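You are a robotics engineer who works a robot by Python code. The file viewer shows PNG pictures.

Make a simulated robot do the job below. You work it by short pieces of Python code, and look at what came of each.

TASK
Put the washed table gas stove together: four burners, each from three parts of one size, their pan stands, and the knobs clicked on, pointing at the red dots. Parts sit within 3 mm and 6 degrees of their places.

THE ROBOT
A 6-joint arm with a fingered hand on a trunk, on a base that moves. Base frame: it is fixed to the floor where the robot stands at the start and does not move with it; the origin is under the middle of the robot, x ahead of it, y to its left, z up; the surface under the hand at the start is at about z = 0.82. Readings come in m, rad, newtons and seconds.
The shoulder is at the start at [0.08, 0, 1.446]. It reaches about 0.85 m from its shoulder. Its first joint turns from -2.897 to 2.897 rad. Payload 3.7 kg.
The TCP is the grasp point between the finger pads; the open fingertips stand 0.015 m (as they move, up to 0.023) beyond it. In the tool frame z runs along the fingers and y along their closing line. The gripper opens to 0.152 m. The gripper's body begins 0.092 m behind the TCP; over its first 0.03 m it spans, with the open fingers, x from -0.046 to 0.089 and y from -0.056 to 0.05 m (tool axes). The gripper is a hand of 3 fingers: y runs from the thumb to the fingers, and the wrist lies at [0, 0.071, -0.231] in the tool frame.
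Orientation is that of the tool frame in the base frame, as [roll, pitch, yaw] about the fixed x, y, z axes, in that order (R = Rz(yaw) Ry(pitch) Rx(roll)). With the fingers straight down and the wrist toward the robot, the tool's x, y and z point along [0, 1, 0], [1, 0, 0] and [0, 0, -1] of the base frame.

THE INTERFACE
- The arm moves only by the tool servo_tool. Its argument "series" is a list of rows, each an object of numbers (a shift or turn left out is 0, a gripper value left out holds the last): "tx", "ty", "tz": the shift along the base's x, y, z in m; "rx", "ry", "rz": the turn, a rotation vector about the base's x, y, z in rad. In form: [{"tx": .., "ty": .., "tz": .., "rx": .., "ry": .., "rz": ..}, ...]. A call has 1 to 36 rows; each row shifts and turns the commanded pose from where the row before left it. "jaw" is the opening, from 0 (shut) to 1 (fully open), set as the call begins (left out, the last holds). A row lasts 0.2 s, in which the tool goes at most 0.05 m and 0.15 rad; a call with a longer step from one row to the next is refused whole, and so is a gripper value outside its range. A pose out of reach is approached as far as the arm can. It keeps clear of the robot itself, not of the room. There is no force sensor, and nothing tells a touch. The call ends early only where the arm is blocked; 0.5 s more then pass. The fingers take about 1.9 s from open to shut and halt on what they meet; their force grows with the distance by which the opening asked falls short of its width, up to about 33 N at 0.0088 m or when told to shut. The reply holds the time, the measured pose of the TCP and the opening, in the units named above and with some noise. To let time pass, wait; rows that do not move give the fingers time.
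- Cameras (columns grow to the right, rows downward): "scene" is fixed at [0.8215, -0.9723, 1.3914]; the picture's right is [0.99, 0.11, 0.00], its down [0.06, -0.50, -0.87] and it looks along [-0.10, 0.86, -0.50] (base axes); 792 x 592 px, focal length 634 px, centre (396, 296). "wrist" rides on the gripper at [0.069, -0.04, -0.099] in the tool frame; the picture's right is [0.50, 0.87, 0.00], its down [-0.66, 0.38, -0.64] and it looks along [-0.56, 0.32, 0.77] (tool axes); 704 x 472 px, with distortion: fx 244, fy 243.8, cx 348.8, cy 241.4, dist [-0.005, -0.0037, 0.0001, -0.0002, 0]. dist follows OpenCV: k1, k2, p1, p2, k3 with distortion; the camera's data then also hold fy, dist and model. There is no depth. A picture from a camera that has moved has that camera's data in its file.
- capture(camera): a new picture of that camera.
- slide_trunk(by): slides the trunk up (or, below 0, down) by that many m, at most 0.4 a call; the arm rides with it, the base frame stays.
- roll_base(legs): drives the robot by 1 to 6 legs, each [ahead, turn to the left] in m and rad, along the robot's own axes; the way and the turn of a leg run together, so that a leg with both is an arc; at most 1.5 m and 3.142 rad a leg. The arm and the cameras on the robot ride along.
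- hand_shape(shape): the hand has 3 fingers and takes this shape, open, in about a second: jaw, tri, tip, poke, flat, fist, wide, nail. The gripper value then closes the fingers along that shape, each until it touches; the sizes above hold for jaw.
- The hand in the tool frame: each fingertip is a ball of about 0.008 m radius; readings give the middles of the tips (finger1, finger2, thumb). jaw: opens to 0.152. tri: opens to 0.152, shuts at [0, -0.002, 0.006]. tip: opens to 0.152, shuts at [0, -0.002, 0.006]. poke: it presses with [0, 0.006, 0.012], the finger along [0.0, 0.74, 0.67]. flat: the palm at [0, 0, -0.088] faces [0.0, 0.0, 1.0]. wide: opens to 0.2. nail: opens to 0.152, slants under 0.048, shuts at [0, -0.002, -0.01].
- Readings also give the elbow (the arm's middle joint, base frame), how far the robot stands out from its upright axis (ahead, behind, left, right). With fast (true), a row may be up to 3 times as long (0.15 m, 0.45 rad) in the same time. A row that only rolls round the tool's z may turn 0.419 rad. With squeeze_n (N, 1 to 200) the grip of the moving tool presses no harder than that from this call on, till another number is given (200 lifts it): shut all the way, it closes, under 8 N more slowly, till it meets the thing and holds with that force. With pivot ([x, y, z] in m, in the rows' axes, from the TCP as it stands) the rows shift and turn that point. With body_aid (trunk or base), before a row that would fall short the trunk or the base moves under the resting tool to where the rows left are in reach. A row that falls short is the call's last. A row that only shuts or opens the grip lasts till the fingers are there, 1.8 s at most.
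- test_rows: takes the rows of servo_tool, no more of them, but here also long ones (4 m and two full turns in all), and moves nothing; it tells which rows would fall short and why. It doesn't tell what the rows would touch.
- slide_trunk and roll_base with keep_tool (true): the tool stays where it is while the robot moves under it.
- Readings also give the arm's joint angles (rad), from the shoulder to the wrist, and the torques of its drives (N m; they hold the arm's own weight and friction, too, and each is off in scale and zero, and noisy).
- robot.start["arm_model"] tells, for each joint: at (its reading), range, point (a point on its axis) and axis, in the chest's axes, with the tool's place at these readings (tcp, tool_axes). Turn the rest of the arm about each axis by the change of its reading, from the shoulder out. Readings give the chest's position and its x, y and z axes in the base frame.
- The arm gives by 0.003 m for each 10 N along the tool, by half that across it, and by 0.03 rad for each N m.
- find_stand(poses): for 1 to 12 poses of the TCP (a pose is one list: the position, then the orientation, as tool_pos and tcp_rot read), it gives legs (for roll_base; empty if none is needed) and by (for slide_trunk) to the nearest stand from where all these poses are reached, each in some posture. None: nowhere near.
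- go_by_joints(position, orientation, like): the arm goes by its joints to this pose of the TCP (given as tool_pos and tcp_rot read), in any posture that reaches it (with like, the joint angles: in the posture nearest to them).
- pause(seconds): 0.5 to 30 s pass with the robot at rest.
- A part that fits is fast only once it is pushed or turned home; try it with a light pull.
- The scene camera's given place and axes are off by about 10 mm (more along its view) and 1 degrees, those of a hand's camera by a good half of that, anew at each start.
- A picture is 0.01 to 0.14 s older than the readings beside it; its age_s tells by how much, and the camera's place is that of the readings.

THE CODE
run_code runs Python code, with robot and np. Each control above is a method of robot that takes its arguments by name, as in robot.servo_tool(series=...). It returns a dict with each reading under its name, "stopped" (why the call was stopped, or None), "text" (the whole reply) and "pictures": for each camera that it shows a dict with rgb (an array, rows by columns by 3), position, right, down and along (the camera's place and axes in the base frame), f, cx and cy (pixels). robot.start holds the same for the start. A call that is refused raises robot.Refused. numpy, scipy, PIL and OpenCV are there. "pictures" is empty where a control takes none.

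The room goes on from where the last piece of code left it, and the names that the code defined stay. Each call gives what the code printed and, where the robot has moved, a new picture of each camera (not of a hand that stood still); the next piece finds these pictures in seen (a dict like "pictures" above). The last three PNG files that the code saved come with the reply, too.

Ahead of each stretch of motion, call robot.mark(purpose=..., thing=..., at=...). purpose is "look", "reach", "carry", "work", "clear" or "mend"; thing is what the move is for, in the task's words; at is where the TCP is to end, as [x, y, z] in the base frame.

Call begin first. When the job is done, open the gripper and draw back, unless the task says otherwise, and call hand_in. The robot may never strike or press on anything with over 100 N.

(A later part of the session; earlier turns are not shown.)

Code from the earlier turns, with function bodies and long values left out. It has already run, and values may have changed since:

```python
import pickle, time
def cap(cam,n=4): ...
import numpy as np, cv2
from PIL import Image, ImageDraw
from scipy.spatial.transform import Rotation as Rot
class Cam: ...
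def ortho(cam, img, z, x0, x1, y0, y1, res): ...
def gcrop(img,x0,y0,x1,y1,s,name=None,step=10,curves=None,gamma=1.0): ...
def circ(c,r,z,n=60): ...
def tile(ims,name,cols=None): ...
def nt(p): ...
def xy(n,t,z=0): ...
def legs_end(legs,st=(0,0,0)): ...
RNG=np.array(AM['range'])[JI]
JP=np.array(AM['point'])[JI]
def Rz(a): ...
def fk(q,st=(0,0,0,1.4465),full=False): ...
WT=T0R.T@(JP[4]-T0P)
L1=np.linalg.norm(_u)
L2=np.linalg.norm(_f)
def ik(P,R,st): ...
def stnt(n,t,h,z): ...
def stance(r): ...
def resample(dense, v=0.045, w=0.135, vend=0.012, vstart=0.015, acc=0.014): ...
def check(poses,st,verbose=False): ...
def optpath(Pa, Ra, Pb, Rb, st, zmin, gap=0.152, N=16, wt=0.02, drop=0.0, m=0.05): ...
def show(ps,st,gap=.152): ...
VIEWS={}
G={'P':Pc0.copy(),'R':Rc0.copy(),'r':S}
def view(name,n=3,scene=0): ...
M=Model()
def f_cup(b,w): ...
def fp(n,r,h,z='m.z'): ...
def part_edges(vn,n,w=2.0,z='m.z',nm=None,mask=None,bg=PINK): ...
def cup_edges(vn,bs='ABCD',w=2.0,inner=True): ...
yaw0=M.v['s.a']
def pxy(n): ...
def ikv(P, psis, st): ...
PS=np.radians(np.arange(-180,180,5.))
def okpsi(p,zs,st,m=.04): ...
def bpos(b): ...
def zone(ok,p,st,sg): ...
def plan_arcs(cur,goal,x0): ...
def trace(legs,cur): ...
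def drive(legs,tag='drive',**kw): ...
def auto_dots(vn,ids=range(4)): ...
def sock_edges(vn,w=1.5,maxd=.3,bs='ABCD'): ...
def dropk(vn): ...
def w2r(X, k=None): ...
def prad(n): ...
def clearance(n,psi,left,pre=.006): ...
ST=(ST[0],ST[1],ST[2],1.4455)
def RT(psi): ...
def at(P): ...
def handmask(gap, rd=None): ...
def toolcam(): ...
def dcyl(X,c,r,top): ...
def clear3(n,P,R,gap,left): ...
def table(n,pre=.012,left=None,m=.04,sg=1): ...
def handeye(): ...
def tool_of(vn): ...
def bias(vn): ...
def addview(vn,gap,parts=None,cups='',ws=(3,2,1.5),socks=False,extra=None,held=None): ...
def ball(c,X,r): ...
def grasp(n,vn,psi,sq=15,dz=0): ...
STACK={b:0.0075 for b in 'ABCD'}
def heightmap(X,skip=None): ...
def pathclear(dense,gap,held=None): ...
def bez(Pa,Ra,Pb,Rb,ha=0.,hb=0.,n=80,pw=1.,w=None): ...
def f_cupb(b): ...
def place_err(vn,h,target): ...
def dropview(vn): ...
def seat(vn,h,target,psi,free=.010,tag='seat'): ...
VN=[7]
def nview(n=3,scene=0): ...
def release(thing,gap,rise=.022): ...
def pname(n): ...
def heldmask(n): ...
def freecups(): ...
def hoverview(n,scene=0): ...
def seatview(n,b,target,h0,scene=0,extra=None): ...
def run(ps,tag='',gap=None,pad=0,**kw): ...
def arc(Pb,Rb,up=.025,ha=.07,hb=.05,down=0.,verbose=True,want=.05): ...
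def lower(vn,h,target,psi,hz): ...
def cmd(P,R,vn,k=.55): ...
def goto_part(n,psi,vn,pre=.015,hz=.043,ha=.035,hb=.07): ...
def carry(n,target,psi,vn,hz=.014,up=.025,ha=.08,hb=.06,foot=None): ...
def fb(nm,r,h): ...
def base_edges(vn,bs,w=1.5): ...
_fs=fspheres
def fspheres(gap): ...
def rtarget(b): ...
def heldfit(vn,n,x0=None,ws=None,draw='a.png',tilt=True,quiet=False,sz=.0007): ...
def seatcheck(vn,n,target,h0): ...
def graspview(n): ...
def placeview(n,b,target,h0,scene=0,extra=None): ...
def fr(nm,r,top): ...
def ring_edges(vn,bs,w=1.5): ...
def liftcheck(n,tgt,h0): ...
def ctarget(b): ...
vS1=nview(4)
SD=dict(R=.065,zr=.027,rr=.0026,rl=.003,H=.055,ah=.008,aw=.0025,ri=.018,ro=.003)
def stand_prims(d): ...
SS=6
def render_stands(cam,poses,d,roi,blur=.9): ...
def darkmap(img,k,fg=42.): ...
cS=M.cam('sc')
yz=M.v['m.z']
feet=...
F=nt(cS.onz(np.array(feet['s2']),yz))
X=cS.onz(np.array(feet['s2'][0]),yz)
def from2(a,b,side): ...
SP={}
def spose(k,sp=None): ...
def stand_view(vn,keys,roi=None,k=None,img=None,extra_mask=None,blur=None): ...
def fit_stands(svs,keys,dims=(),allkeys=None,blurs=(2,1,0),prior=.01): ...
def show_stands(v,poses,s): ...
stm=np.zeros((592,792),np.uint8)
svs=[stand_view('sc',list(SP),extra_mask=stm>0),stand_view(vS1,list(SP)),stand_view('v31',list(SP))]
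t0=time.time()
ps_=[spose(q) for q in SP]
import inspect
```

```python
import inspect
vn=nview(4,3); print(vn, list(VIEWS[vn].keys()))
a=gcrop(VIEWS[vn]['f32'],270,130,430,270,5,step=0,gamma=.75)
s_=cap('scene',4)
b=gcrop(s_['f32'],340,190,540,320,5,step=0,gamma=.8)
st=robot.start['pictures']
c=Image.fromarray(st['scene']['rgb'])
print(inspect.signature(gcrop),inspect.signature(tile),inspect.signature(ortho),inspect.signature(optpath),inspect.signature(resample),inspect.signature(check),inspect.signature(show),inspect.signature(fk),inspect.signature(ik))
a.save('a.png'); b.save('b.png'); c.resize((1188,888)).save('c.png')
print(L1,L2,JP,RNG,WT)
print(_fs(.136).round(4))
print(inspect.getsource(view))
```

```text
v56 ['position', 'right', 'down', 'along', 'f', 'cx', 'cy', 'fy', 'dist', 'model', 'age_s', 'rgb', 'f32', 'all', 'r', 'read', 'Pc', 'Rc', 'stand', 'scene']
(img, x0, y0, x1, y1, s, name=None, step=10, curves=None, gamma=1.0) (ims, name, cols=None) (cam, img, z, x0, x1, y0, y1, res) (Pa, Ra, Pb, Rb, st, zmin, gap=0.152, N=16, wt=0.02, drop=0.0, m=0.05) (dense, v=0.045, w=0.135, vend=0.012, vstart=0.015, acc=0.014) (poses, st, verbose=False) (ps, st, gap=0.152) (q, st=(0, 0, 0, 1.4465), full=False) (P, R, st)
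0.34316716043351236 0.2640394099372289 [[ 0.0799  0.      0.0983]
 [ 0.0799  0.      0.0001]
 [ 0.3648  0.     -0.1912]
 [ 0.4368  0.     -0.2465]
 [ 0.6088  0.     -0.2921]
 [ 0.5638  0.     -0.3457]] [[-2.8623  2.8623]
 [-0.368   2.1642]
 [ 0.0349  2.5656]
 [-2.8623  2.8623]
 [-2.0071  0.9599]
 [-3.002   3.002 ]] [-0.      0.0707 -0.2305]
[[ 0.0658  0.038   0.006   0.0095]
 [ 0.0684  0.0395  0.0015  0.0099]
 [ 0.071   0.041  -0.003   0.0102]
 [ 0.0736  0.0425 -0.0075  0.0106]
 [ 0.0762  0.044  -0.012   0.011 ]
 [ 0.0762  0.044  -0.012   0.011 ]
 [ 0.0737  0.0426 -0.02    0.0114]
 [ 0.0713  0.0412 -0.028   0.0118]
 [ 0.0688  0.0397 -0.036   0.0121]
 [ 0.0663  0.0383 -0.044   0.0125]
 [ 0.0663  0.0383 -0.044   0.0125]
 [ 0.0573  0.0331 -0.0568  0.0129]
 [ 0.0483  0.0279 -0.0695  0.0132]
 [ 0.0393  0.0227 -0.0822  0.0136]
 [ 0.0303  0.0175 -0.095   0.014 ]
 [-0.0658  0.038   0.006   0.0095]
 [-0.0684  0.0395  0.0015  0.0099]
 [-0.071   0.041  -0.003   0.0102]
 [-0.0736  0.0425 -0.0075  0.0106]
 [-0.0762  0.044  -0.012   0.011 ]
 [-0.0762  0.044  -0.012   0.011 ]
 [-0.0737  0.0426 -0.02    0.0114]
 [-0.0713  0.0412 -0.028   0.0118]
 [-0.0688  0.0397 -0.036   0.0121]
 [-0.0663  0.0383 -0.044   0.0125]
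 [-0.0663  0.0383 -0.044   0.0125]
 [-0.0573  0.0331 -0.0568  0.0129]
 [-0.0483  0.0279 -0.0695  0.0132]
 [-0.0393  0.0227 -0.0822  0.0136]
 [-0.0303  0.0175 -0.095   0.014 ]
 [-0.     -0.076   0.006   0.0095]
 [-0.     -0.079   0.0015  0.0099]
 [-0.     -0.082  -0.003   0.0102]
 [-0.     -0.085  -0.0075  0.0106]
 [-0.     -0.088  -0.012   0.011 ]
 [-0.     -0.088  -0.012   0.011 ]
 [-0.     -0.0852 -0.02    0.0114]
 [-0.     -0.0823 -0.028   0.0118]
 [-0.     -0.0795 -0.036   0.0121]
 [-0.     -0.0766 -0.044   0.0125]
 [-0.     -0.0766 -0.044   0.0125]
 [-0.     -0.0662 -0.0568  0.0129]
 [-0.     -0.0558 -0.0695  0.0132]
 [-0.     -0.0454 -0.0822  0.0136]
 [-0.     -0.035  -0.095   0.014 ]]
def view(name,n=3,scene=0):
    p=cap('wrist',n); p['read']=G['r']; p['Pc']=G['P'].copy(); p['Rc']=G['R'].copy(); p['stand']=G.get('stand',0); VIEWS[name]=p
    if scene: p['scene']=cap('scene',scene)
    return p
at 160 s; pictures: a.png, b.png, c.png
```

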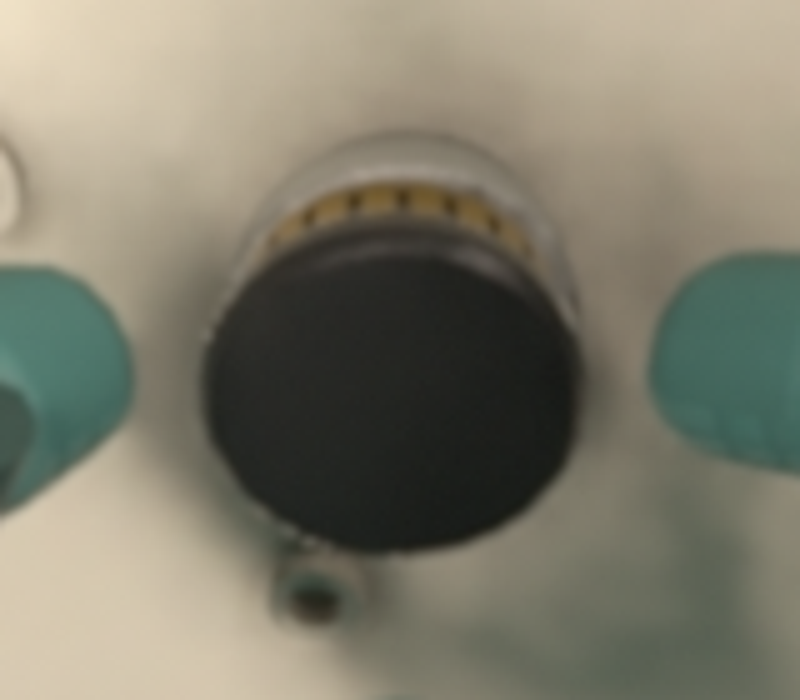

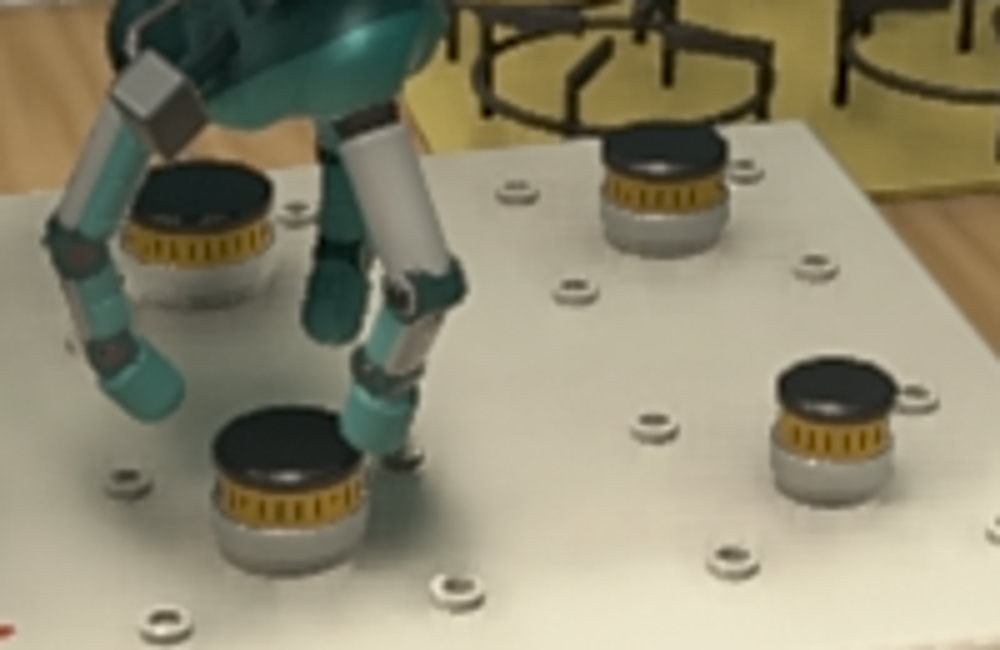

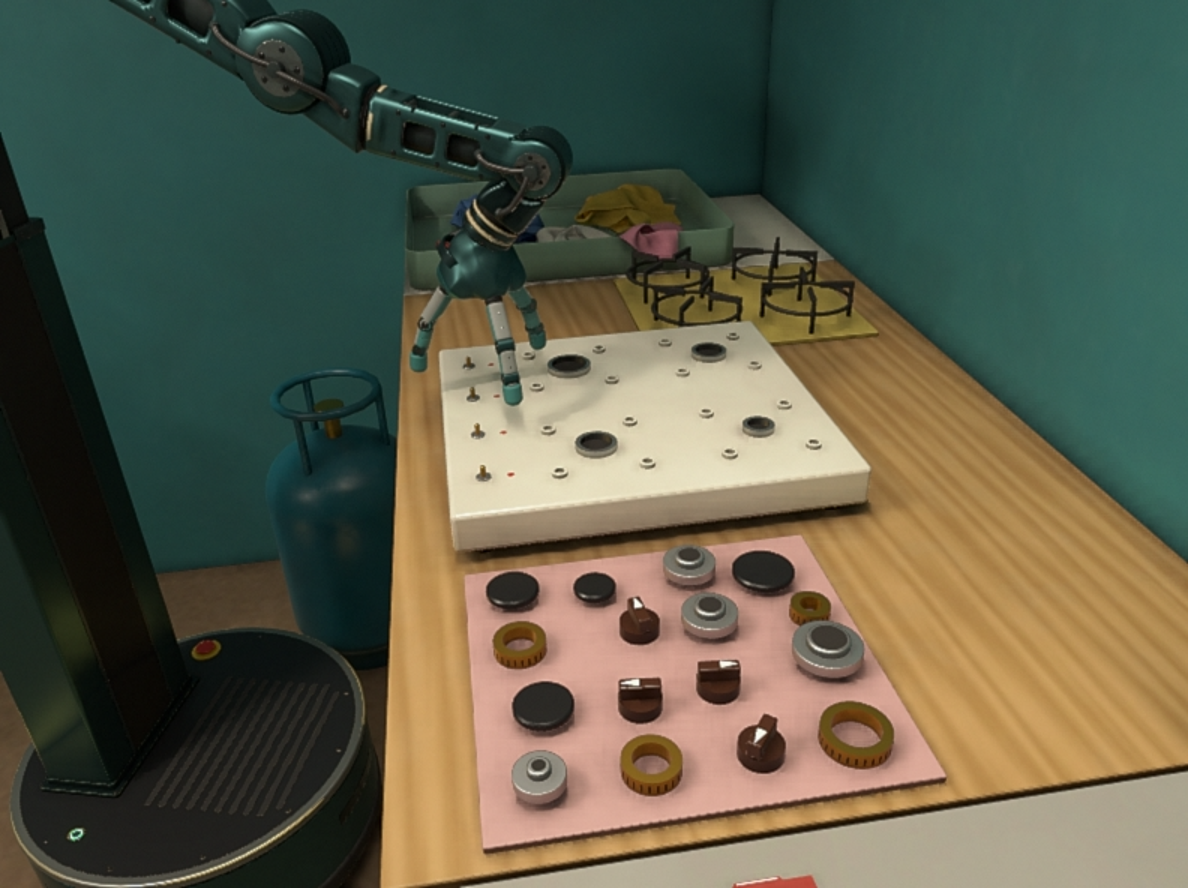

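```python
gcrop(st['scene']['rgb'].astype(np.float32),260,170,380,280,8,'a.png',step=0,gamma=.7)
gcrop(s_['f32'],410,145,600,235,6,'b.png',step=0,gamma=.7)
o=fk(np.array([-0.911,-0.112,2.107,-0.737,-1.864,-1.88]),stance(G['r']),full=True); print(type(o),len(o)); 
for q in o: print(np.round(q,4))
print(stance(G['r']),ST,PS[:3],len(PS))
print(robot.start['fingertips'],robot.start['finger_gap'])
```

```text
<class 'tuple'> 3
[ 0.6796 -0.1127  0.9479]
[[-0.6778 -0.7352  0.0036]
 [-0.7352  0.6778  0.0015]
 [-0.0035 -0.0016 -1.    ]]
[[ 0.4503 -0.2416  1.5439]
 [ 0.4503 -0.2416  1.4457]
 [ 0.448  -0.2439  1.1025]
 [ 0.5121 -0.1797  1.1051]
 [ 0.6268 -0.0651  1.1783]
 [ 0.66   -0.0955  1.1248]]
(0.371, -0.2316, np.float64(-0.12543414420413304), 1.4456) (0.3689, -0.2331, np.float64(-0.12532242410628416), 1.4455) [-3.1416 -3.0543 -2.9671] 72
[[0.0737, 0.0422, 0.0053], [-0.0728, 0.0421, 0.0061], [-0.0005, -0.0834, 0.006]] 0.1518
at 160 s; pictures: a.png, b.png
```

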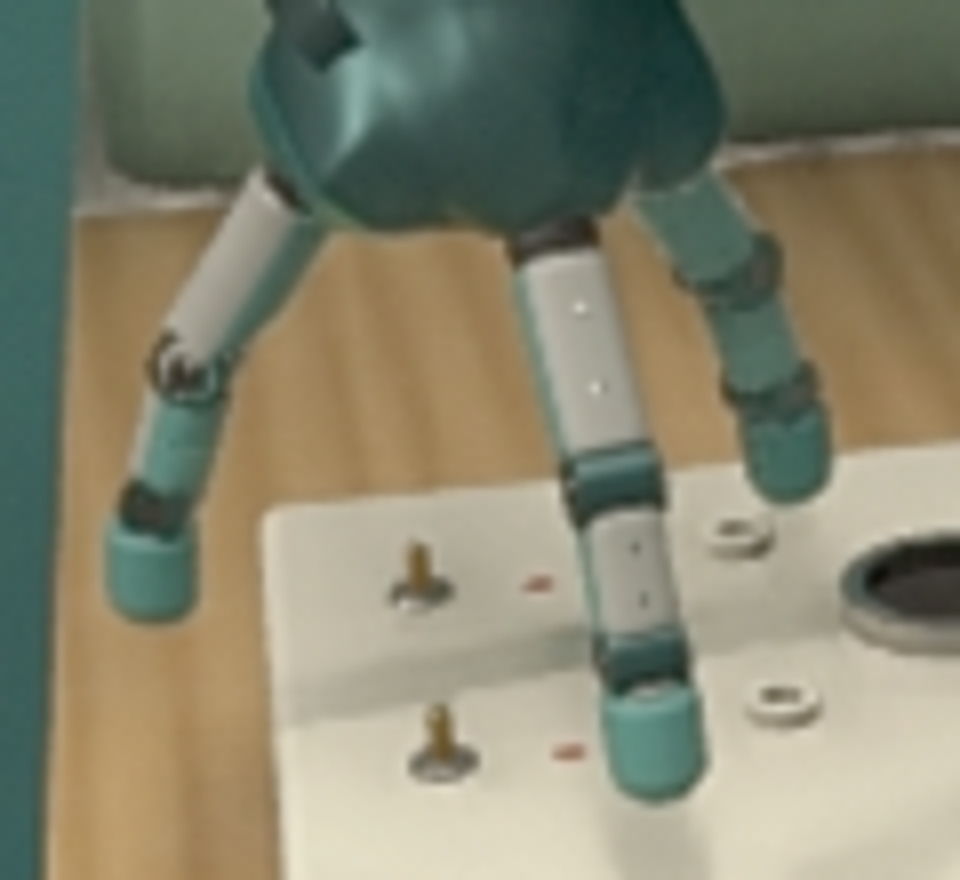

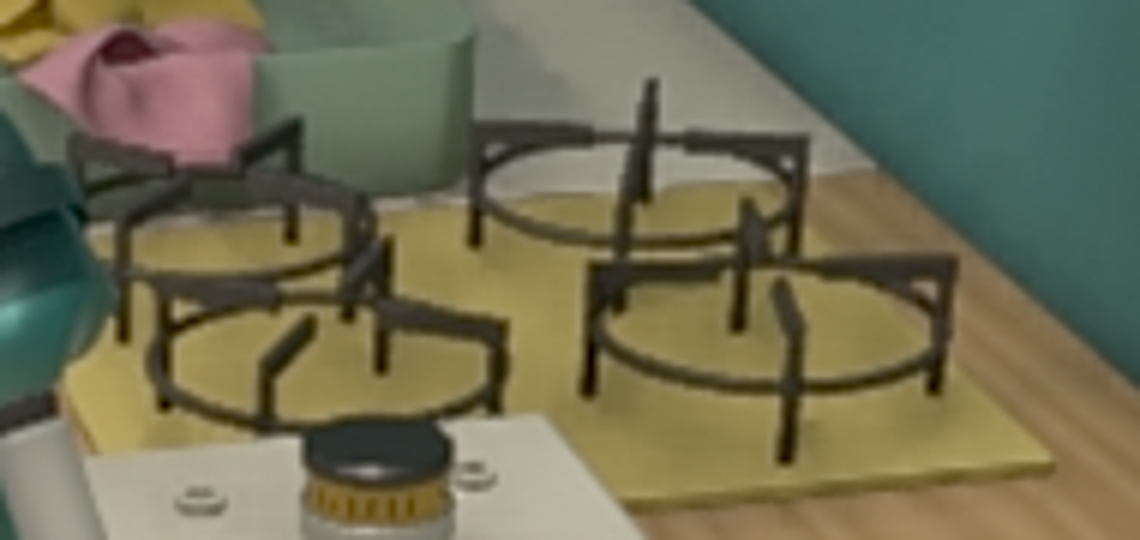

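```python
sz=M.v['s.z']; yz=M.v['y.z']
GZS=SD['zr']+.010-.004   # model TCP over the feet: ring meets the pad 4 mm above the tip's middle
print('GZS',GZS)
def elbow_of(Q,st):
    return fk(Q,st,full=True)[2][2]
def elbow_clear(E):
    # height of the elbow housing over what lies below it
    q=nt(E); top=0.
    if q[0]>.39-.07: top=.8265
    if q[0]>.45-.07 and -.48<q[1]<.06: top=sz+.015
    if q[0]>.545-.07 and -.45<q[1]<.03: top=sz+.055
    if q[0]>.39-.07 and q[1]>.35-.07: top=.94
    return E[2]-.07-top
def leg(k): return np.degrees(SP[k][2]-yaw0)%90
def okset(p,zs,st,psis,m=.05):
    mg=np.full(len(psis),9.); ec=np.full(len(psis),9.)
    for z in zs:
        a,Q=ikv(np.array([p[0],p[1],z]),np.radians(psis)+yaw0,st); mg=np.minimum(mg,a)
        for i in np.where(a>m)[0]: ec[i]=min(ec[i],elbow_clear(elbow_of(Q[i],st)))
    return [int(round(s)) for s,a,e in zip(psis,mg,ec) if a>m and e>.03]
def survey(st):
    for k in SP:
        ps=np.arange(-180,180,30)+(leg(k)+15)%30
        print('  ',k,okset(SP[k],(yz+GZS,yz+GZS+.075),st,ps))
    for b in 'ABCD':
        print('  ',b,okset(bpos(b),(sz+GZS,sz+GZS+.055),st,np.arange(-180,180,30.)))
for s in [(.36,-.02,25,1.445),(.36,-.02,25,1.38),(.36,-.02,25,1.33),(.36,-.02,25,1.29),(.38,-.03,10,1.33),(.38,-.03,10,1.30)]:
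    print(s); survey(stnt(*s))
```

```text
GZS 0.03513005718754292
(0.36, -0.02, 25, 1.445)
   s1 [-140, -110, -80, 100, 130, 160]
   s2 []
   s3 [-120, -90, -60, 120, 150, 180]
   s4 []
   A [-150]
   B [-180, -150, -120, 90, 120, 150]
   C [-180, 60, 90, 150]
   D [-180, -150, -120, 30, 60, 90, 120, 150]
(0.36, -0.02, 25, 1.38)
   s1 [-140, -110, 130, 160]
   s2 [-148, 152]
   s3 [-120, -90, -60, 120, 150, 180]
   s4 []
   A []
   B [-180, -150, 120]
   C [-180, 60, 90, 150]
   D [-180, -150, 60, 90, 120, 150]
(0.36, -0.02, 25, 1.33)
   s1 [130, 160]
   s2 [-148, -118, 152]
   s3 [-120, -90, 150, 180]
   s4 []
   A []
   B []
   C []
   D [-180, -150, 90, 120]
(0.36, -0.02, 25, 1.29)
   s1 []
   s2 [-148, -118, 122, 152]
   s3 [-120, -90, 150, 180]
   s4 [-129, 171]
   A []
   B []
   C []
   D []
(0.38, -0.03, 10, 1.33)
   s1 []
   s2 [-148, -118, -88, 122, 152]
   s3 [-120, -90, 150, 180]
   s4 [-129]
   A []
   B []
   C []
   D []
(0.38, -0.03, 10, 1.3)
   s1 []
   s2 [-148, -118, -88, 122, 152]
   s3 [-120, -90, 150, 180]
   s4 [-129, 171]
   A []
   B []
   C []
   D []
at 160 s; pictures: none, as the robot has not moved
```

```python
c=M.cam('sc')
def seg(a,b,n=20): return np.linspace(a,b,n)
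cv_=[c.proj(seg(xy(.40,t,z),xy(.97,t,z))) for t,z in ((.35,.8235),(.37,.8235),(.35,.92))]
gcrop(s_['f32'],250,95,600,235,3.6,'a.png',step=0,curves=cv_,gamma=.7)
print([k for k in VIEWS if k in M.cams])
# wrist views that look toward the tub
out=[]
for k in VIEWS:
    if k not in M.cams: continue
    cc=M.cam(k); X=np.array([xy(.85,.36,.87)]); d=(X-cc.pos)@cc.R
    if d[0,2]>0:
        uv=cc.proj(X)[0]
        if 0<uv[0]<704 and 0<uv[1]<472: out.append((k,uv.round(),nt(cc.pos).round(2),round(cc.pos[2],2)))
for o in out: print(o)
```

```text
['v0', 'v1', 'v2', 'v3', 'v4', 'v6', 'v7', 'v8', 'v9', 'v10', 'v11', 'v12', 'v13', 'v14', 'v15', 'v16', 'v17', 'v18', 'v19', 'v22', 'v23', 'v24', 'v25', 'v26', 'v27', 'v28', 'v29', 'v30', 'v31', 'v32', 'v33', 'v34', 'v35', 'v36', 'v37', 'v39', 'v40', 'v41', 'v42', 'v43', 'v45', 'v46', 'v47', 'v48', 'v49', 'v50', 'v51', 'v52', 'v53', 'v54', 'v55']
('v1', array([558., 411.]), array([ 0.21, -0.2 ]), np.float64(1.05))
('v3', array([688., 294.]), array([ 0.59, -0.55]), np.float64(0.99))
('v6', array([385., 410.]), array([ 0.77, -0.19]), np.float64(1.02))
('v7', array([386., 424.]), array([ 0.77, -0.19]), np.float64(1.0))
('v8', array([599., 457.]), array([ 0.61, -0.53]), np.float64(0.97))
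('v9', array([354., 438.]), array([ 0.58, -0.39]), np.float64(1.02))
('v10', array([354., 452.]), array([ 0.58, -0.39]), np.float64(0.99))
('v11', array([625., 461.]), array([ 0.69, -0.66]), np.float64(0.97))
('v12', array([166., 399.]), array([ 0.63, -0.19]), np.float64(1.02))
('v13', array([160., 414.]), array([ 0.63, -0.19]), np.float64(0.99))
('v14', array([381., 433.]), array([ 0.52, -0.5 ]), np.float64(1.05))
('v15', array([637., 471.]), array([ 0.43, -0.74]), np.float64(0.97))
('v16', array([473., 428.]), array([ 0.74, -0.38]), np.float64(1.02))
('v17', array([480., 434.]), array([ 0.75, -0.38]), np.float64(1.01))
('v18', array([478., 445.]), array([ 0.75, -0.38]), np.float64(0.99))
('v19', array([572., 467.]), array([ 0.71, -0.62]), np.float64(0.97))
('v22', array([476., 425.]), array([ 0.75, -0.38]), np.float64(1.03))
('v23', array([476., 433.]), array([ 0.75, -0.38]), np.float64(1.01))
('v26', array([173., 393.]), array([ 0.63, -0.19]), np.float64(1.03))
('v27', array([168., 401.]), array([ 0.63, -0.19]), np.float64(1.01))
('v28', array([637., 467.]), array([ 0.52, -0.74]), np.float64(0.97))
('v30', array([385., 407.]), array([ 0.77, -0.19]), np.float64(1.02))
('v31', array([387., 416.]), array([ 0.77, -0.19]), np.float64(1.01))
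('v34', array([377., 436.]), array([ 0.58, -0.38]), np.float64(1.03))
('v35', array([379., 442.]), array([ 0.58, -0.39]), np.float64(1.01))
('v36', array([611., 458.]), array([ 0.67, -0.55]), np.float64(0.97))
('v37', array([623., 470.]), array([ 0.67, -0.55]), np.float64(0.94))
('v39', array([174., 387.]), array([ 0.63, -0.19]), np.float64(1.04))
('v40', array([173., 393.]), array([ 0.63, -0.19]), np.float64(1.03))
('v41', array([170., 399.]), array([ 0.63, -0.19]), np.float64(1.02))
('v45', array([473., 423.]), array([ 0.75, -0.38]), np.float64(1.03))
('v46', array([475., 429.]), array([ 0.75, -0.38]), np.float64(1.02))
('v47', array([598., 470.]), array([ 0.44, -0.67]), np.float64(0.97))
('v49', array([387., 403.]), array([ 0.77, -0.19]), np.float64(1.03))
('v50', array([386., 409.]), array([ 0.77, -0.19]), np.float64(1.02))
('v51', array([384., 395.]), array([ 0.77, -0.19]), np.float64(1.05))
('v54', array([401., 432.]), array([ 0.57, -0.38]), np.float64(1.03))
('v55', array([402., 436.]), array([ 0.57, -0.38]), np.float64(1.02))
at 160 s; pictures: a.png
```

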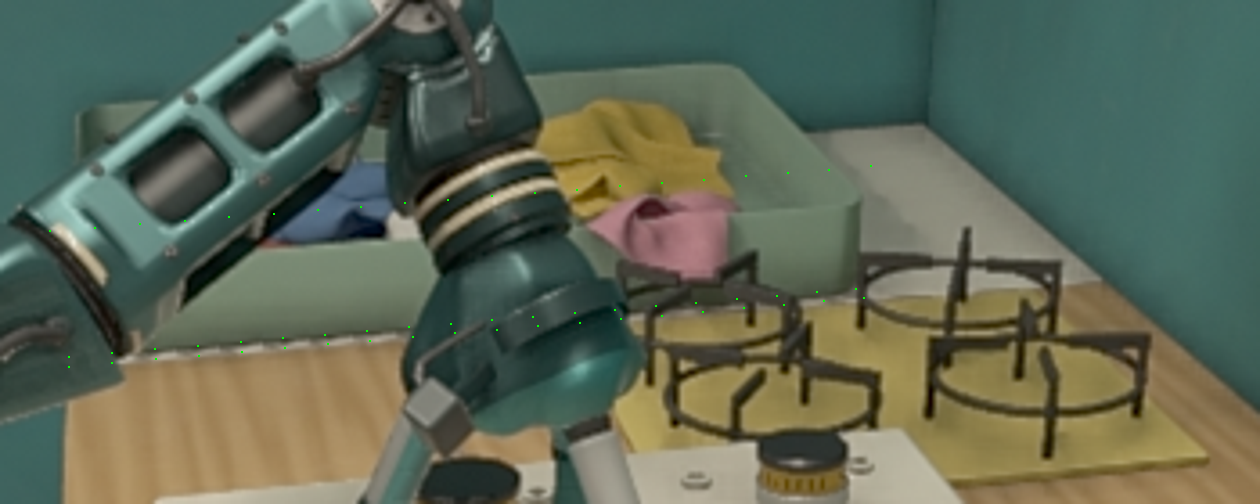

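```python
def fsw(gap):
    # finger spheres (tool frame) for wide openings
    r=gap/2+.008; k=(.152-gap)/.016; pts=[]
    chain=[(r,.010,.0095),(r+.001+.002*k,-.012,.0105),(r-.007+.004*k,-.044,.0125),(.035,-.095,.014)]
    for a in (30,150,270):
        u=np.array([np.cos(np.radians(a)),np.sin(np.radians(a))])
        for (r0,z0,q0),(r1,z1,q1) in zip(chain[:-1],chain[1:]):
            for f in np.linspace(0,1,6): pts.append([*(u*(r0+(r1-r0)*f)),z0+(z1-z0)*f,q0+(q1-q0)*f])
    return np.array(pts)
def dstand(X,P,R):
    Y=(X-P)@R; r=np.hypot(Y[:,0],Y[:,1]); d=np.hypot(r-SD['R'],Y[:,2]-SD['zr'])-SD['rr']
    for k in range(4):
        Z=Y@Rz(k*np.pi/2)
        d=np.minimum(d,np.hypot(np.hypot(Z[:,0]-SD['R'],Z[:,1]),np.maximum(Z[:,2]-SD['H'],0))-SD['rl'])
        d=np.minimum(d,np.linalg.norm(np.maximum(np.c_[abs(Z[:,0]-.0435)-.025,abs(Z[:,1])-.003,abs(Z[:,2]-.05)-.004],0),axis=1))
    return d
def dbox(X,n0,n1,t0,t1,z1):
    q=nt(X); return np.linalg.norm(np.maximum(np.c_[np.maximum(n0-q[:,0],q[:,0]-n1),np.maximum(t0-q[:,1],q[:,1]-t1),X[:,2]-z1],0),axis=1)
def pickclear(k,psi,gap,others):
    F=fsw(gap); P=np.r_[SP[k][:2],yz+GZS]; X=F[:,:3]@RT(psi).T+P; o={}
    for q in others:
        if q!=k: o[q]=(dstand(X,*spose(q))-F[:,3]).min()
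    o['stove']=(dbox(X,.456,.89,-.41,-.008,sz)-F[:,3]).min(); o['tub']=(dbox(X,.39,.97,.34,.7,.91)-F[:,3]).min(); o['wall']=(1.12-nt(X)[:,0]-F[:,3]).min()
    return {a:round(b*1e3) for a,b in o.items() if b<.025}
for k in SP:
    for ps in np.arange(-180,180,30)+(leg(k)+15)%30:
        if abs(ps)>55: print(k,round(ps),pickclear(k,ps,.152,SP))
```

```text
s1 -170 {'s2': 9, 's3': 24, 'stove': 23}
s1 -140 {'stove': 19}
s1 -110 {'s3': 5}
s1 -80 {'s2': 17, 's3': -6}
s1 70 {'s2': 9, 's3': 24, 'stove': 23}
s1 100 {'stove': 19}
s1 130 {'s3': 5}
s1 160 {'s2': 17, 's3': -6}
s2 -178 {'s4': 16, 'wall': 19}
s2 -148 {'s1': 25}
s2 -118 {'s1': 8, 's4': 10}
s2 -88 {'s4': -7}
s2 -58 {'s4': 16, 'wall': 19}
s2 62 {'s4': 16, 'wall': 19}
s2 92 {'s1': 25}
s2 122 {'s1': 8, 's4': 10}
s2 152 {'s4': -7}
s3 -150 {'s1': -8}
s3 -120 {'s1': 10, 'tub': -3}
s3 -90 {'tub': -11}
s3 -60 {'s1': 18, 's4': 17, 'tub': -4}
s3 60 {'s1': 18, 's4': 17, 'tub': -4}
s3 90 {'s1': -8}
s3 120 {'s1': 10, 'tub': -3}
s3 150 {'tub': -11}
s3 180 {'s1': 18, 's4': 17, 'tub': -4}
s4 -159 {'s2': -6, 'tub': 19, 'wall': 24}
s4 -129 {'s2': 5, 's3': 18}
s4 -99 {}
s4 -69 {'s2': 25, 'tub': -4, 'wall': 19}
s4 81 {'s2': -6, 'tub': 19, 'wall': 24}
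s4 111 {'s2': 5, 's3': 18}
s4 141 {}
s4 171 {'s2': 25, 'tub': -4, 'wall': 19}
at 160 s; pictures: none, as the robot has not moved
```

```python
ZS=np.arange(1.20,1.476,.025)
def zrange(p,zs,s3,psi,m=.05):
    return ''.join('#' if okset(p,zs,stnt(*s3,z),np.array([psi]),m) else '.' for z in ZS)
print(ZS)
for s3 in [(.36,-.02,25),(.375,-.025,15),(.34,-.02,30)]:
    print(s3)
    for k,pss in (('s1',(100.3,130.3,-139.7,-109.7)),('s2',(92.4,122.4,152.4,-147.6,-117.6)),('s3',(89.6,119.6,179.6,-150.4,-120.4,-60.4)),('s4',(111.4,141.4,-128.6,-98.6))):
        print('  ',k,' '.join('%d:%s'%(p,zrange(SP[k],(yz+GZS,yz+GZS+.03),s3,p)) for p in pss))
    for b in 'ABCD':
        print('  ',b,' '.join('%d:%s'%(p,z) for p in np.arange(-180,180,30.) for z in [zrange(bpos(b),(sz+GZS,sz+GZS+.06),s3,p)] if '#' in z))
```

```text
[1.2   1.225 1.25  1.275 1.3   1.325 1.35  1.375 1.4   1.425 1.45  1.475]
(0.36, -0.02, 25)
   s1 100:.......##### 130:...######### -139:.......##### -109:.......#####
   s2 92:............ 122:#####....... 152:########.... -147:.########... -117:..#####.....
   s3 89:............ 119:......#####. 179:.########### -150:............ -120:.########### -60:.....######.
   s4 111:............ 141:............ -128:#####....... -98:#...........
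   A -150:.........### 90:........##..
   B -180:.......##### -150:.......##### -120:.........### 90:........#### 120:.......##### 150:........####
   C -180:.......##### -150:...........# 30:...........# 60:.......##### 90:.......##### 150:.......#####
   D -180:.....####### -150:.....####### -120:..........## 30:..........#. 60:......###### 90:.....####### 120:......###### 150:.......#####
(0.375, -0.025, 15)
   s1 100:........#### 130:.....####### -139:.......##### -109:.......#####
   s2 92:.##......... 122:#######..... 152:#########... -147:.##.######.. -117:...#####....
   s3 89:............ 119:......#####. 179:.########### -150:............ -120:.########### -60:.....#######
   s4 111:............ 141:##.......... -128:######...... -98:###.........
   A 
   B -180:.......##### -150:.......##### -120:..........## 90:.........### 120:.......##### 150:.......#####
   C -180:........#### 30:...........# 60:.......##### 90:.......##### 150:.......#####
   D -180:......###### -150:......###### -120:...........# 30:...........# 60:.......##### 90:......###### 120:......###### 150:........####
(0.34, -0.02, 30)
   s1 100:.......##### 130:..########## -139:.....####### -109:......######
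   s2 92:............ 122:###......... 152:######...... -147:#######..... -117:#####.......
   s3 89:............ 119:.....#####.. 179:############ -150:............ -120:############ -60:.....#####..
   s4 111:............ 141:............ -128:##.......... -98:............
   A -180:........#... -150:.........### 90:.........### 120:........#...
   B -180:.......##### -150:.......##### -120:.........### 90:........#### 120:.......##### 150:........####
   C -180:.......##### -150:...........# 30:...........# 60:.......##### 90:.......##### 150:.....#######
   D -180:.....####### -150:....######## -120:........##.. 60:......###### 90:....######## 120:.....####### 150:.........###
at 160 s; pictures: none, as the robot has not moved
```

```python
from scipy.optimize import minimize
r=G['r']; s0=stance(r); cur=(*nt(np.array([s0[0],s0[1],0])),s0[2]-yaw0); print(cur)
goal=(.365,-.025,np.radians(22))
def colclr(e): return .39-(e[0]-.055*np.cos(e[2])+.122*abs(np.sin(e[2])))
def legclr(e): return min(np.hypot(max(.427-e[0],0),.303-e[1]),np.hypot(max(.427-e[0],0),-.69-e[1]))-.304
def dtrace(legs,cur):
    out=[]
    for a,w in legs:
        for f in np.linspace(.1,1,10): e=legs_end([[a*f,w*f]],cur); out.append(e)
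        cur=e
    return out
def cost(x): L=x.reshape(-1,2); return np.hypot(L[:,0],.25*L[:,1]).sum()
cons=[{'type':'eq','fun':lambda x:np.array(legs_end(x.reshape(-1,2),cur))-goal},{'type':'ineq','fun':lambda x:np.array([colclr(e)-.028 for e in dtrace(x.reshape(-1,2),cur)])}]
for x0 in ([-.1,1.5,.25,0,.15,-.7],[-.12,1.8,.42,-1.]):
    o=minimize(cost,x0,constraints=cons,method='SLSQP'); L=o.x.reshape(-1,2); T=dtrace(L,cur)
    print(o.success,L.round(3),cost(o.x),'min n',min(e[0] for e in T),'col',min(map(colclr,T)),'leg',min(map(legclr,T)))
for dn,dz in ((0,.05),(0,.07),(.03,.07),(.06,.07)):
    print(dn,dz,ikv(G['P']+xy(dn,0,dz),np.radians([120,110.])+yaw0,ST)[0])
```

```text
(np.float64(0.28602540915198177), np.float64(-0.33086103626664987), np.float64(-0.4253191422738516))
True [[-0.222  0.809]
 [ 0.217  0.826]
 [ 0.217 -0.826]] 0.8988817666727444 min n 0.07034999854698104 col 0.030293097138811897 leg 0.02980833019167678
True [[-0.194  2.291]
 [ 0.496 -1.481]] 1.2235633528666598 min n 0.1556471122505321 col 0.03029312226377512 leg 0.02980832466409078
0 0.05 [-0.0099 -0.1089]
0 0.07 [-0.0683 -0.1629]
0.03 0.07 [-0.0308 -0.1235]
0.06 0.07 [ 0.0073 -0.0837]
at 160 s; pictures: none, as the robot has not moved
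```

```python
for dn,dt,dz in ((0,0,.055),(.04,0,.055),(.08,0,.055),(.08,-.04,.055),(.12,-.04,.055),(.15,-.06,.055)):
    print(dn,dt,dz,ikv(G['P']+xy(dn,dt,dz),np.radians([100,110,120,130,140.])+yaw0,ST)[0].round(3))
cons=[{'type':'eq','fun':lambda x:np.array(legs_end(x.reshape(-1,2),cur))-goal},{'type':'ineq','fun':lambda x:np.array([colclr(e)-.028 for e in dtrace(x.reshape(-1,2),cur)]+[e[0]-.15 for e in dtrace(x.reshape(-1,2),cur)])}]
o=minimize(cost,[-.1,1.5,.25,0,.15,-.7],constraints=cons,method='SLSQP'); L=o.x.reshape(-1,2); T=dtrace(L,cur)
print(o.success,L.round(3),cost(o.x),'min n',min(e[0] for e in T),'col',min(map(colclr,T)),'leg',min(map(legclr,T)))
for e in T[2::3]: print(np.round(e[:2],3),round(np.degrees(e[2])),'hand',np.round([e[0]+.42*np.cos(e[2]+.33),e[1]+.42*np.sin(e[2]+.33)],3),'col %.3f'%colclr(e))
```

```text
0 0 0.055 [-0.22  -0.123 -0.025  0.074  0.17 ]
0.04 0 0.055 [-0.167 -0.071  0.024  0.118  0.209]
0.08 0 0.055 [-0.112 -0.018  0.075  0.165  0.251]
0.08 -0.04 0.055 [-0.054  0.04   0.131  0.219  0.301]
0.12 -0.04 0.055 [-0.003  0.089  0.178  0.263  0.341]
0.15 -0.06 0.055 [0.066 0.156 0.242 0.323 0.397]
True [[-0.148  1.233]
 [ 0.226  0.564]
 [ 0.182 -0.987]] 0.9148746610995547 min n 0.15000000003303762 col 0.02800000004532277 leg 0.029808328229931236
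[ 0.243 -0.32 ] -3 hand [ 0.648 -0.207] col 0.195
[ 0.2   -0.326] 18 hand [ 0.535 -0.074] col 0.205
[ 0.161 -0.347] 39 hand [0.383 0.009] col 0.195
[ 0.179 -0.323] 53 hand [0.312 0.076] col 0.147
[ 0.216 -0.266] 62 hand [0.279 0.15 ] col 0.092
[ 0.242 -0.203] 72 hand [0.234 0.217] col 0.049
[ 0.258 -0.142] 73 hand [0.245 0.278] col 0.032
[ 0.281 -0.093] 56 hand [0.391 0.313] col 0.038
[ 0.318 -0.053] 39 hand [0.541 0.303] col 0.038
[ 0.365 -0.025] 22 hand [0.682 0.25 ] col 0.030
at 160 s; pictures: none, as the robot has not moved
```

```python
Pb=G['P']+xy(.08,-.04,.06); Rb=RT(118)
d=bez(G['P'],G['R'],Pb,Rb,ha=.045,hb=0.)
print(check(d[::3],ST), pathclear(d[::3],.063).min())
robot.mark(purpose='clear',thing='medium burner cap',at=at(Pb))
r=run(resample(d,vend=.02),'lift')
robot.mark(purpose='reach',thing='pan stand',at=at(np.r_[SP['s1'][:2],yz+GZS]))
r=drive(L[:2].round(3))
```

```text
(np.float64(0.057), np.float64(0.376)) 0.018529626502200136
lift t 161.2 stopped None nt [ 0.6935 -0.3467] z 1.0087 err mm [-1.1  1.5  0.4] rot mrad [-3.2 -4.7  4. ] gap 0.063 chest z 1.4469
drive t 166.4 stopped None nt [0.1705 0.2394] z 1.0093 err mm [-0.  -2.9  1. ] rot mrad [ 3.7 -4.6 -3.6] gap 0.063 chest z 1.4458
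t: 166.4
tool_pos: [0.0922, 0.2791, 1.0093]
tcp_rot: [-3.136, -0.002, -0.551]
finger_gap: 0.063
shape: jaw
fingertips: [[0.0349, 0.0203, 0.0065], [-0.0341, 0.0197, 0.0064], [0.0002, -0.0395, 0.0067]]
joint angles: [-0.688, 0.138, 0.0, 2.065, -0.733, -1.916, -2.155]
joint torques: [0.18, 6.92, -0.27, 5.19, -0.52, 0.3, -0.02]
elbow: [0.2169, 0.0571, 1.1112]
trunk travel left (down, up): [-0.806, 0.034]
robot x, y, heading: [0.2848, -0.0758, 1.678]
stands out: [0.445, 0.268, 0.304, 0.304]
chest position: [0.2861, -0.0794, 1.4458]
chest axes: [[-0.1092, 0.994, 0.0012], [-0.994, -0.1092, 0.0004], [0.0005, -0.0011, 1.0]]
base nt [ 0.2499 -0.1604] 79.08718028835085
at 166 s; pictures: scene, wrist
```

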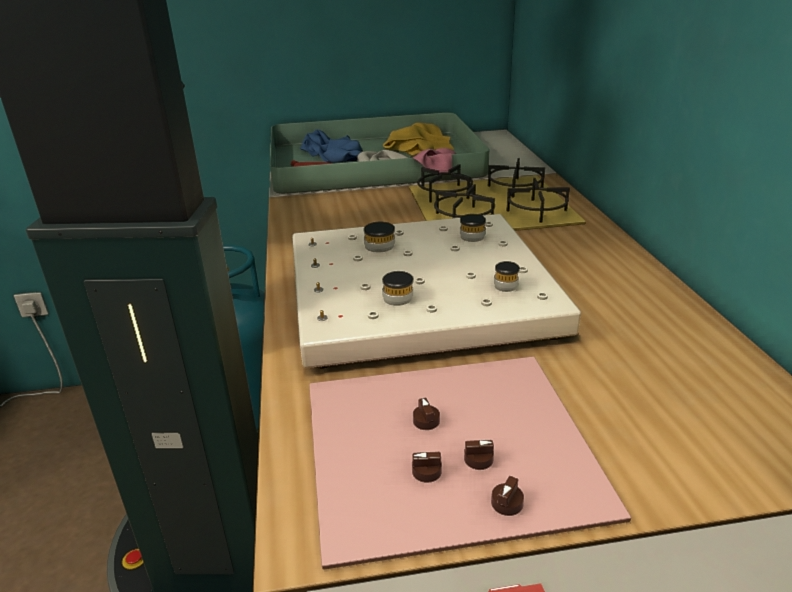

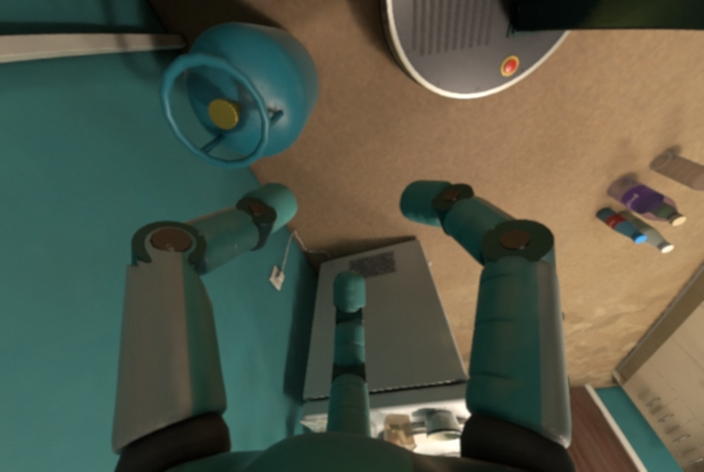

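```python
SCF=cap('scene',10)
s0=stance(G['r']); cur=(*nt(np.array([s0[0],s0[1],0])),s0[2]-yaw0); print(cur)
c=M.cam('sc'); cv_=[]
for a,b in ((-.055,-.122),(-.055,.122),(-.2,-.122),(-.2,.122)):
    p=np.array([s0[0],s0[1],0])+Rz(s0[2])@[a,b,0]; cv_.append(c.proj(seg(p+[0,0,.5],p+[0,0,1.1],60))); print(nt(p))
cv_.append(c.proj(seg(xy(.39,-.7,.8235),xy(.39,.35,.8235),150)))
gcrop(SCF['f32'],0,150,400,592,2.2,'a.png',step=0,curves=cv_,gamma=.55)
ch=np.arctan2(goal[1]-cur[1],goal[0]-cur[0]); w=2*(ch-cur[2]); ln=np.hypot(goal[1]-cur[1],goal[0]-cur[0])*(w/2)/np.sin(w/2); L3=[[ln,w]]; T=dtrace(L3,cur)
print(L3,np.degrees(T[-1][2]),[round(colclr(e),3) for e in T],min(map(legclr,T)))
```

```text
(np.float64(0.24987591002282972), np.float64(-0.16037331321096637), np.float64(1.3803316921500808))
[ 0.3593 -0.2375]
[ 0.1197 -0.1913]
[ 0.3318 -0.3799]
[ 0.0922 -0.3337]
[[np.float64(0.18578800293917472), np.float64(-1.028545709440029)]] 20.155852101148117 [np.float64(0.035), np.float64(0.038), np.float64(0.041), np.float64(0.042), np.float64(0.043), np.float64(0.043), np.float64(0.042), np.float64(0.04), np.float64(0.038), np.float64(0.035)] 0.02980832823642976
at 166 s; pictures: a.png
```

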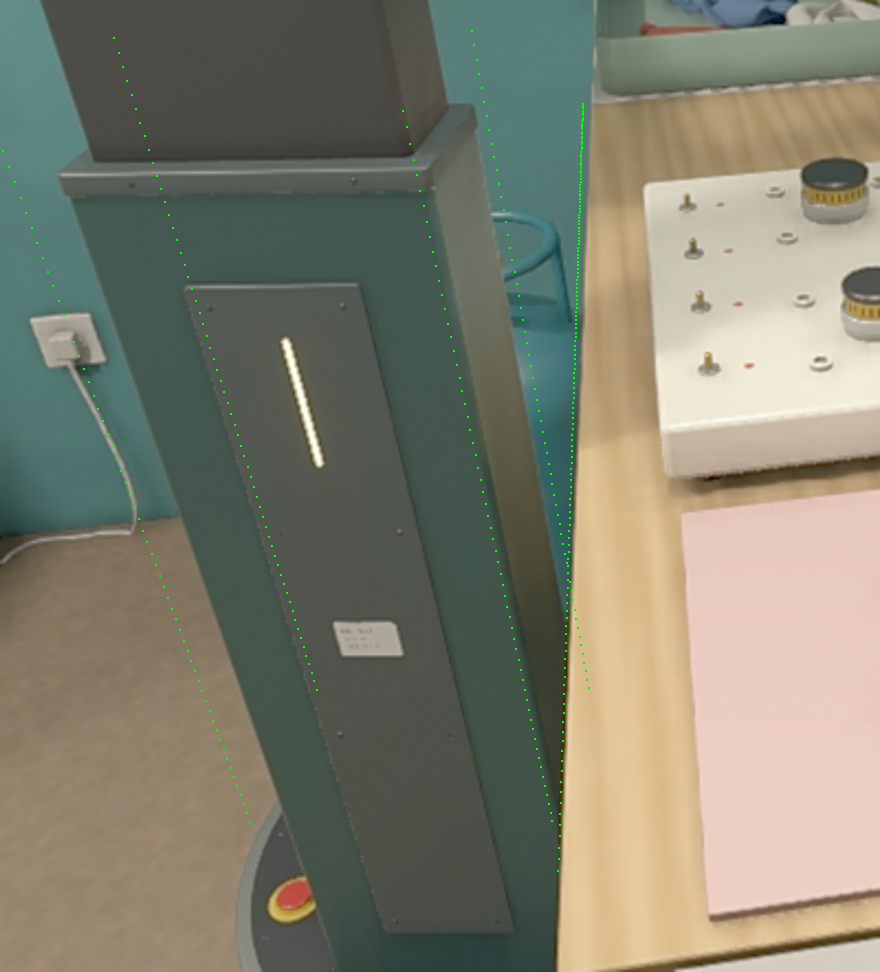

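```python
p=cap('wrist',2); t=toolcam(); r=G['r']; Rt=Rot.from_euler('xyz',r['tcp_rot']).as_matrix(); cw=Cam(p,np.array(r['tool_pos'])+Rt@t.pos,Rt@t.R)
print([a for a in dir(cw) if not a.startswith('_')])
cv_=[cw.proj(seg(xy(n_,t_,0),xy(n_,t_,.7),60)) for n_,t_ in ((.427,.303),(.49,.303))]+[cw.proj(circ([s0[0],s0[1]],rr,.24,90)) for rr in (.268,.304)]
gcrop(p['f32'],0,0,600,200,2.2,'a.png',step=0,curves=cv_,gamma=.7)
```

```text
['R', 'cx', 'cy', 'd', 'f', 'fy', 'onz', 'p', 'pos', 'proj', 'ray']
at 166 s; pictures: a.png
```

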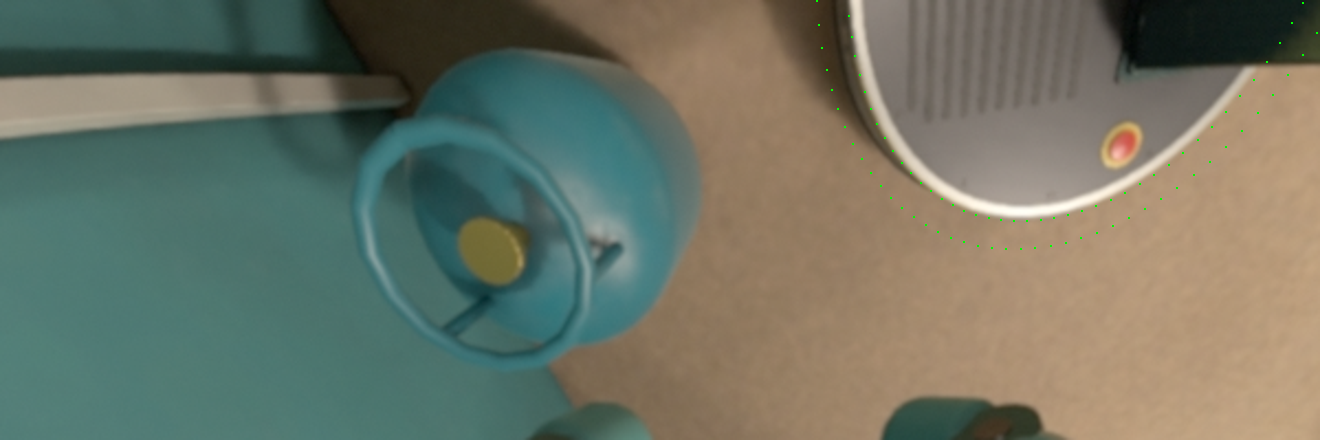

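```python
goal=(.365,-.018,0)
ch=np.arctan2(goal[1]-cur[1],goal[0]-cur[0]); w=2*(ch-cur[2]); ln=np.hypot(goal[1]-cur[1],goal[0]-cur[0])*(w/2)/np.sin(w/2); L3=[[round(ln,4),round(w,4)]]; T=dtrace(L3,cur)
print(L3,np.degrees(T[-1][2]),min(map(colclr,T)),min(map(legclr,T)))
r=drive(L3)
rs=[robot.capture(camera='wrist') for _ in range(3)]
print([k for k in rs[0]])
ST=stance(r); G['b0']=VN[0]+1; print(ST)
```

```text
[[np.float64(0.1906), np.float64(-0.979)]] 22.994612145043263 0.02798144326618479 0.022946414307453922
drive t 169.5 stopped None nt [0.6533 0.2734] z 1.0094 err mm [-3.4  0.3  1.1] rot mrad [-2.8 -5.7 -2.6] gap 0.063 chest z 1.4457
t: 169.5
tool_pos: [0.5434, 0.4542, 1.0094]
tcp_rot: [-3.136, -0.003, -1.532]
finger_gap: 0.063
shape: jaw
fingertips: [[0.0349, 0.0203, 0.0065], [-0.0341, 0.0197, 0.0064], [0.0002, -0.0395, 0.0067]]
joint angles: [-0.688, 0.138, 0.0, 2.066, -0.733, -1.915, -2.155]
joint torques: [0.19, 6.31, 0.33, 4.8, -0.52, 0.33, -0.11]
elbow: [0.4285, 0.2243, 1.1146]
trunk travel left (down, up): [-0.806, 0.034]
robot x, y, heading: [0.3582, 0.092, 0.703]
stands out: [0.446, 0.268, 0.304, 0.304]
chest position: [0.3539, 0.092, 1.4457]
chest axes: [[0.766, 0.6428, 0.0005], [-0.6428, 0.766, -0.0002], [-0.0005, -0.0001, 1.0]]
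base nt [ 0.3653 -0.0167] 22.820035949235578
['stopped', 'text', 'taken', 'pictures']
(0.3539, 0.092, np.float64(0.6981697608073489), 1.4457)
at 169 s; pictures: scene, wrist
```

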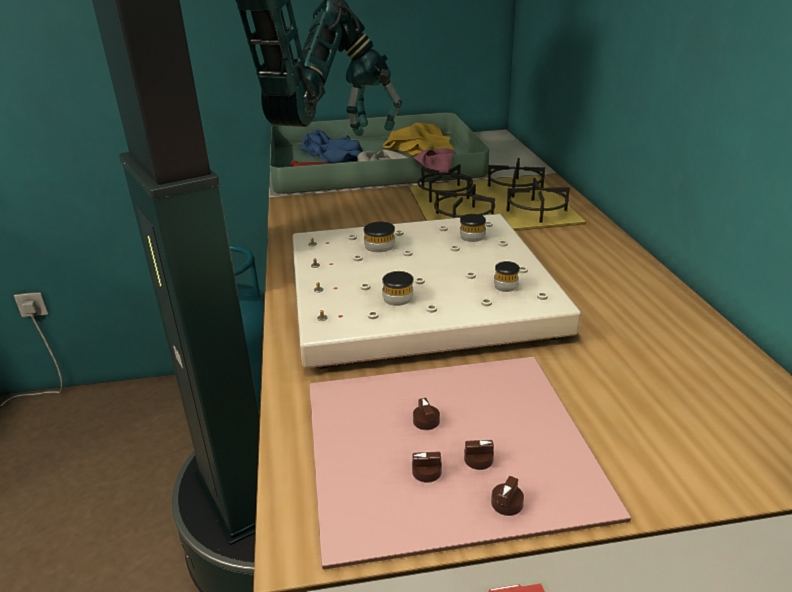

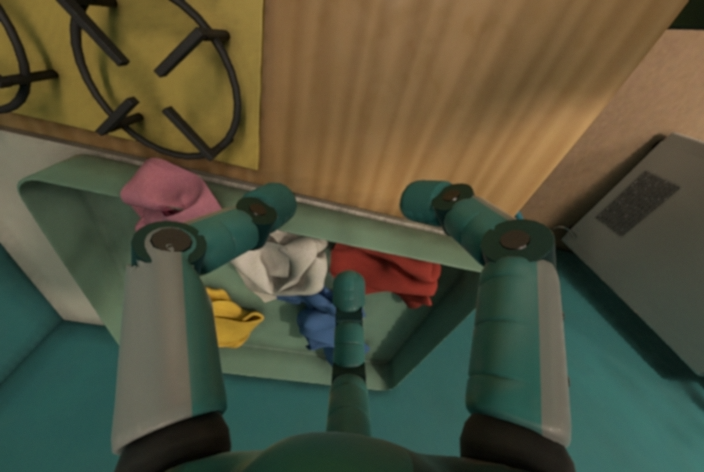

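```python
vn=nview(4,0); p=VIEWS[vn]; p['mask']=handmask(.063); M.addcam(vn,p,'wrist',.0007,.002)
cw=M.cam(vn); c=M.cam('sc')
print(vn,nt(cw.pos),cw.pos[2])
sv=stand_view(vn,['s3']); show_stands(sv,[spose(k) for k in SP],3).save('b.png')
for uv in [(20,182),(80,158),(260,180),(400,218),(330,232),(440,262),(155,158),(125,185),(205,178),(260,170),(60,140)]:
    print(uv,[ (z,nt(cw.onz(np.array([uv],float),z)[0]).round(3)) for z in (.8235,.87,.89,.90)])
for uv in [(275,170),(400,162),(470,154),(489,150),(487,172),(440,171),(415,150),(430,150),(450,150)]:
    print('sc',uv,[ (z,nt(c.onz(np.array([uv],float),z)[0]).round(3)) for z in (.8235,.87,.89,.90)])
gcrop(p['f32'],0,0,460,300,2.8,'a.png',step=20,gamma=.7)
```

```text
v57 [0.6742 0.19  ] 1.1080291850404456
(20, 182) [(0.8235, array([1.055, 0.433])), (0.87, array([0.993, 0.393])), (0.89, array([0.966, 0.376])), (0.9, array([0.953, 0.368]))]
(80, 158) [(0.8235, array([0.962, 0.377])), (0.87, array([0.915, 0.346])), (0.89, array([0.895, 0.333])), (0.9, array([0.884, 0.327]))]
(260, 180) [(0.8235, array([0.75 , 0.351])), (0.87, array([0.737, 0.325])), (0.89, array([0.732, 0.314])), (0.9, array([0.729, 0.308]))]
(400, 218) [(0.8235, array([0.558, 0.36 ])), (0.87, array([0.577, 0.332])), (0.89, array([0.585, 0.32 ])), (0.9, array([0.589, 0.314]))]
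(330, 232) [(0.8235, array([0.648, 0.41 ])), (0.87, array([0.652, 0.374])), (0.89, array([0.654, 0.358])), (0.9, array([0.655, 0.351]))]
(440, 262) [(0.8235, array([0.462, 0.424])), (0.87, array([0.496, 0.386])), (0.89, array([0.511, 0.369])), (0.9, array([0.519, 0.361]))]
(155, 158) [(0.8235, array([0.872, 0.354])), (0.87, array([0.84 , 0.327])), (0.89, array([0.826, 0.316])), (0.9, array([0.819, 0.31 ]))]
(125, 185) [(0.8235, array([0.919, 0.403])), (0.87, array([0.879, 0.368])), (0.89, array([0.862, 0.353])), (0.9, array([0.853, 0.346]))]
(205, 178) [(0.8235, array([0.817, 0.366])), (0.87, array([0.794, 0.337])), (0.89, array([0.784, 0.325])), (0.9, array([0.779, 0.319]))]
(260, 170) [(0.8235, array([0.75 , 0.338])), (0.87, array([0.738, 0.314])), (0.89, array([0.732, 0.303])), (0.9, array([0.73 , 0.298]))]
(60, 140) [(0.8235, array([0.976, 0.359])), (0.87, array([0.927, 0.331])), (0.89, array([0.905, 0.319])), (0.9, array([0.895, 0.313]))]
sc (275, 170) [(0.8235, array([0.416, 0.552])), (0.87, array([0.422, 0.41 ])), (0.89, array([0.424, 0.349])), (0.9, array([0.425, 0.319]))]
sc (400, 162) [(0.8235, array([0.764, 0.533])), (0.87, array([0.741, 0.393])), (0.89, array([0.731, 0.332])), (0.9, array([0.726, 0.302]))]
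sc (470, 154) [(0.8235, array([0.973, 0.553])), (0.87, array([0.933, 0.411])), (0.89, array([0.915, 0.35 ])), (0.9, array([0.907, 0.32 ]))]
sc (489, 150) [(0.8235, array([1.036, 0.575])), (0.87, array([0.991, 0.432])), (0.89, array([0.971, 0.37 ])), (0.9, array([0.962, 0.339]))]
sc (487, 172) [(0.8235, array([0.975, 0.391])), (0.87, array([0.935, 0.263])), (0.89, array([0.917, 0.208])), (0.9, array([0.909, 0.18 ]))]
sc (440, 171) [(0.8235, array([0.856, 0.43 ])), (0.87, array([0.825, 0.299])), (0.89, array([0.812, 0.242])), (0.9, array([0.805, 0.214]))]
sc (415, 150) [(0.8235, array([0.827, 0.631])), (0.87, array([0.798, 0.483])), (0.89, array([0.786, 0.419])), (0.9, array([0.78 , 0.388]))]
sc (430, 150) [(0.8235, array([0.87, 0.62])), (0.87, array([0.838, 0.473])), (0.89, array([0.824, 0.409])), (0.9, array([0.817, 0.378]))]
sc (450, 150) [(0.8235, array([0.926, 0.605])), (0.87, array([0.89 , 0.459])), (0.89, array([0.874, 0.396])), (0.9, array([0.866, 0.365]))]
at 169 s; pictures: b.png, a.png
```

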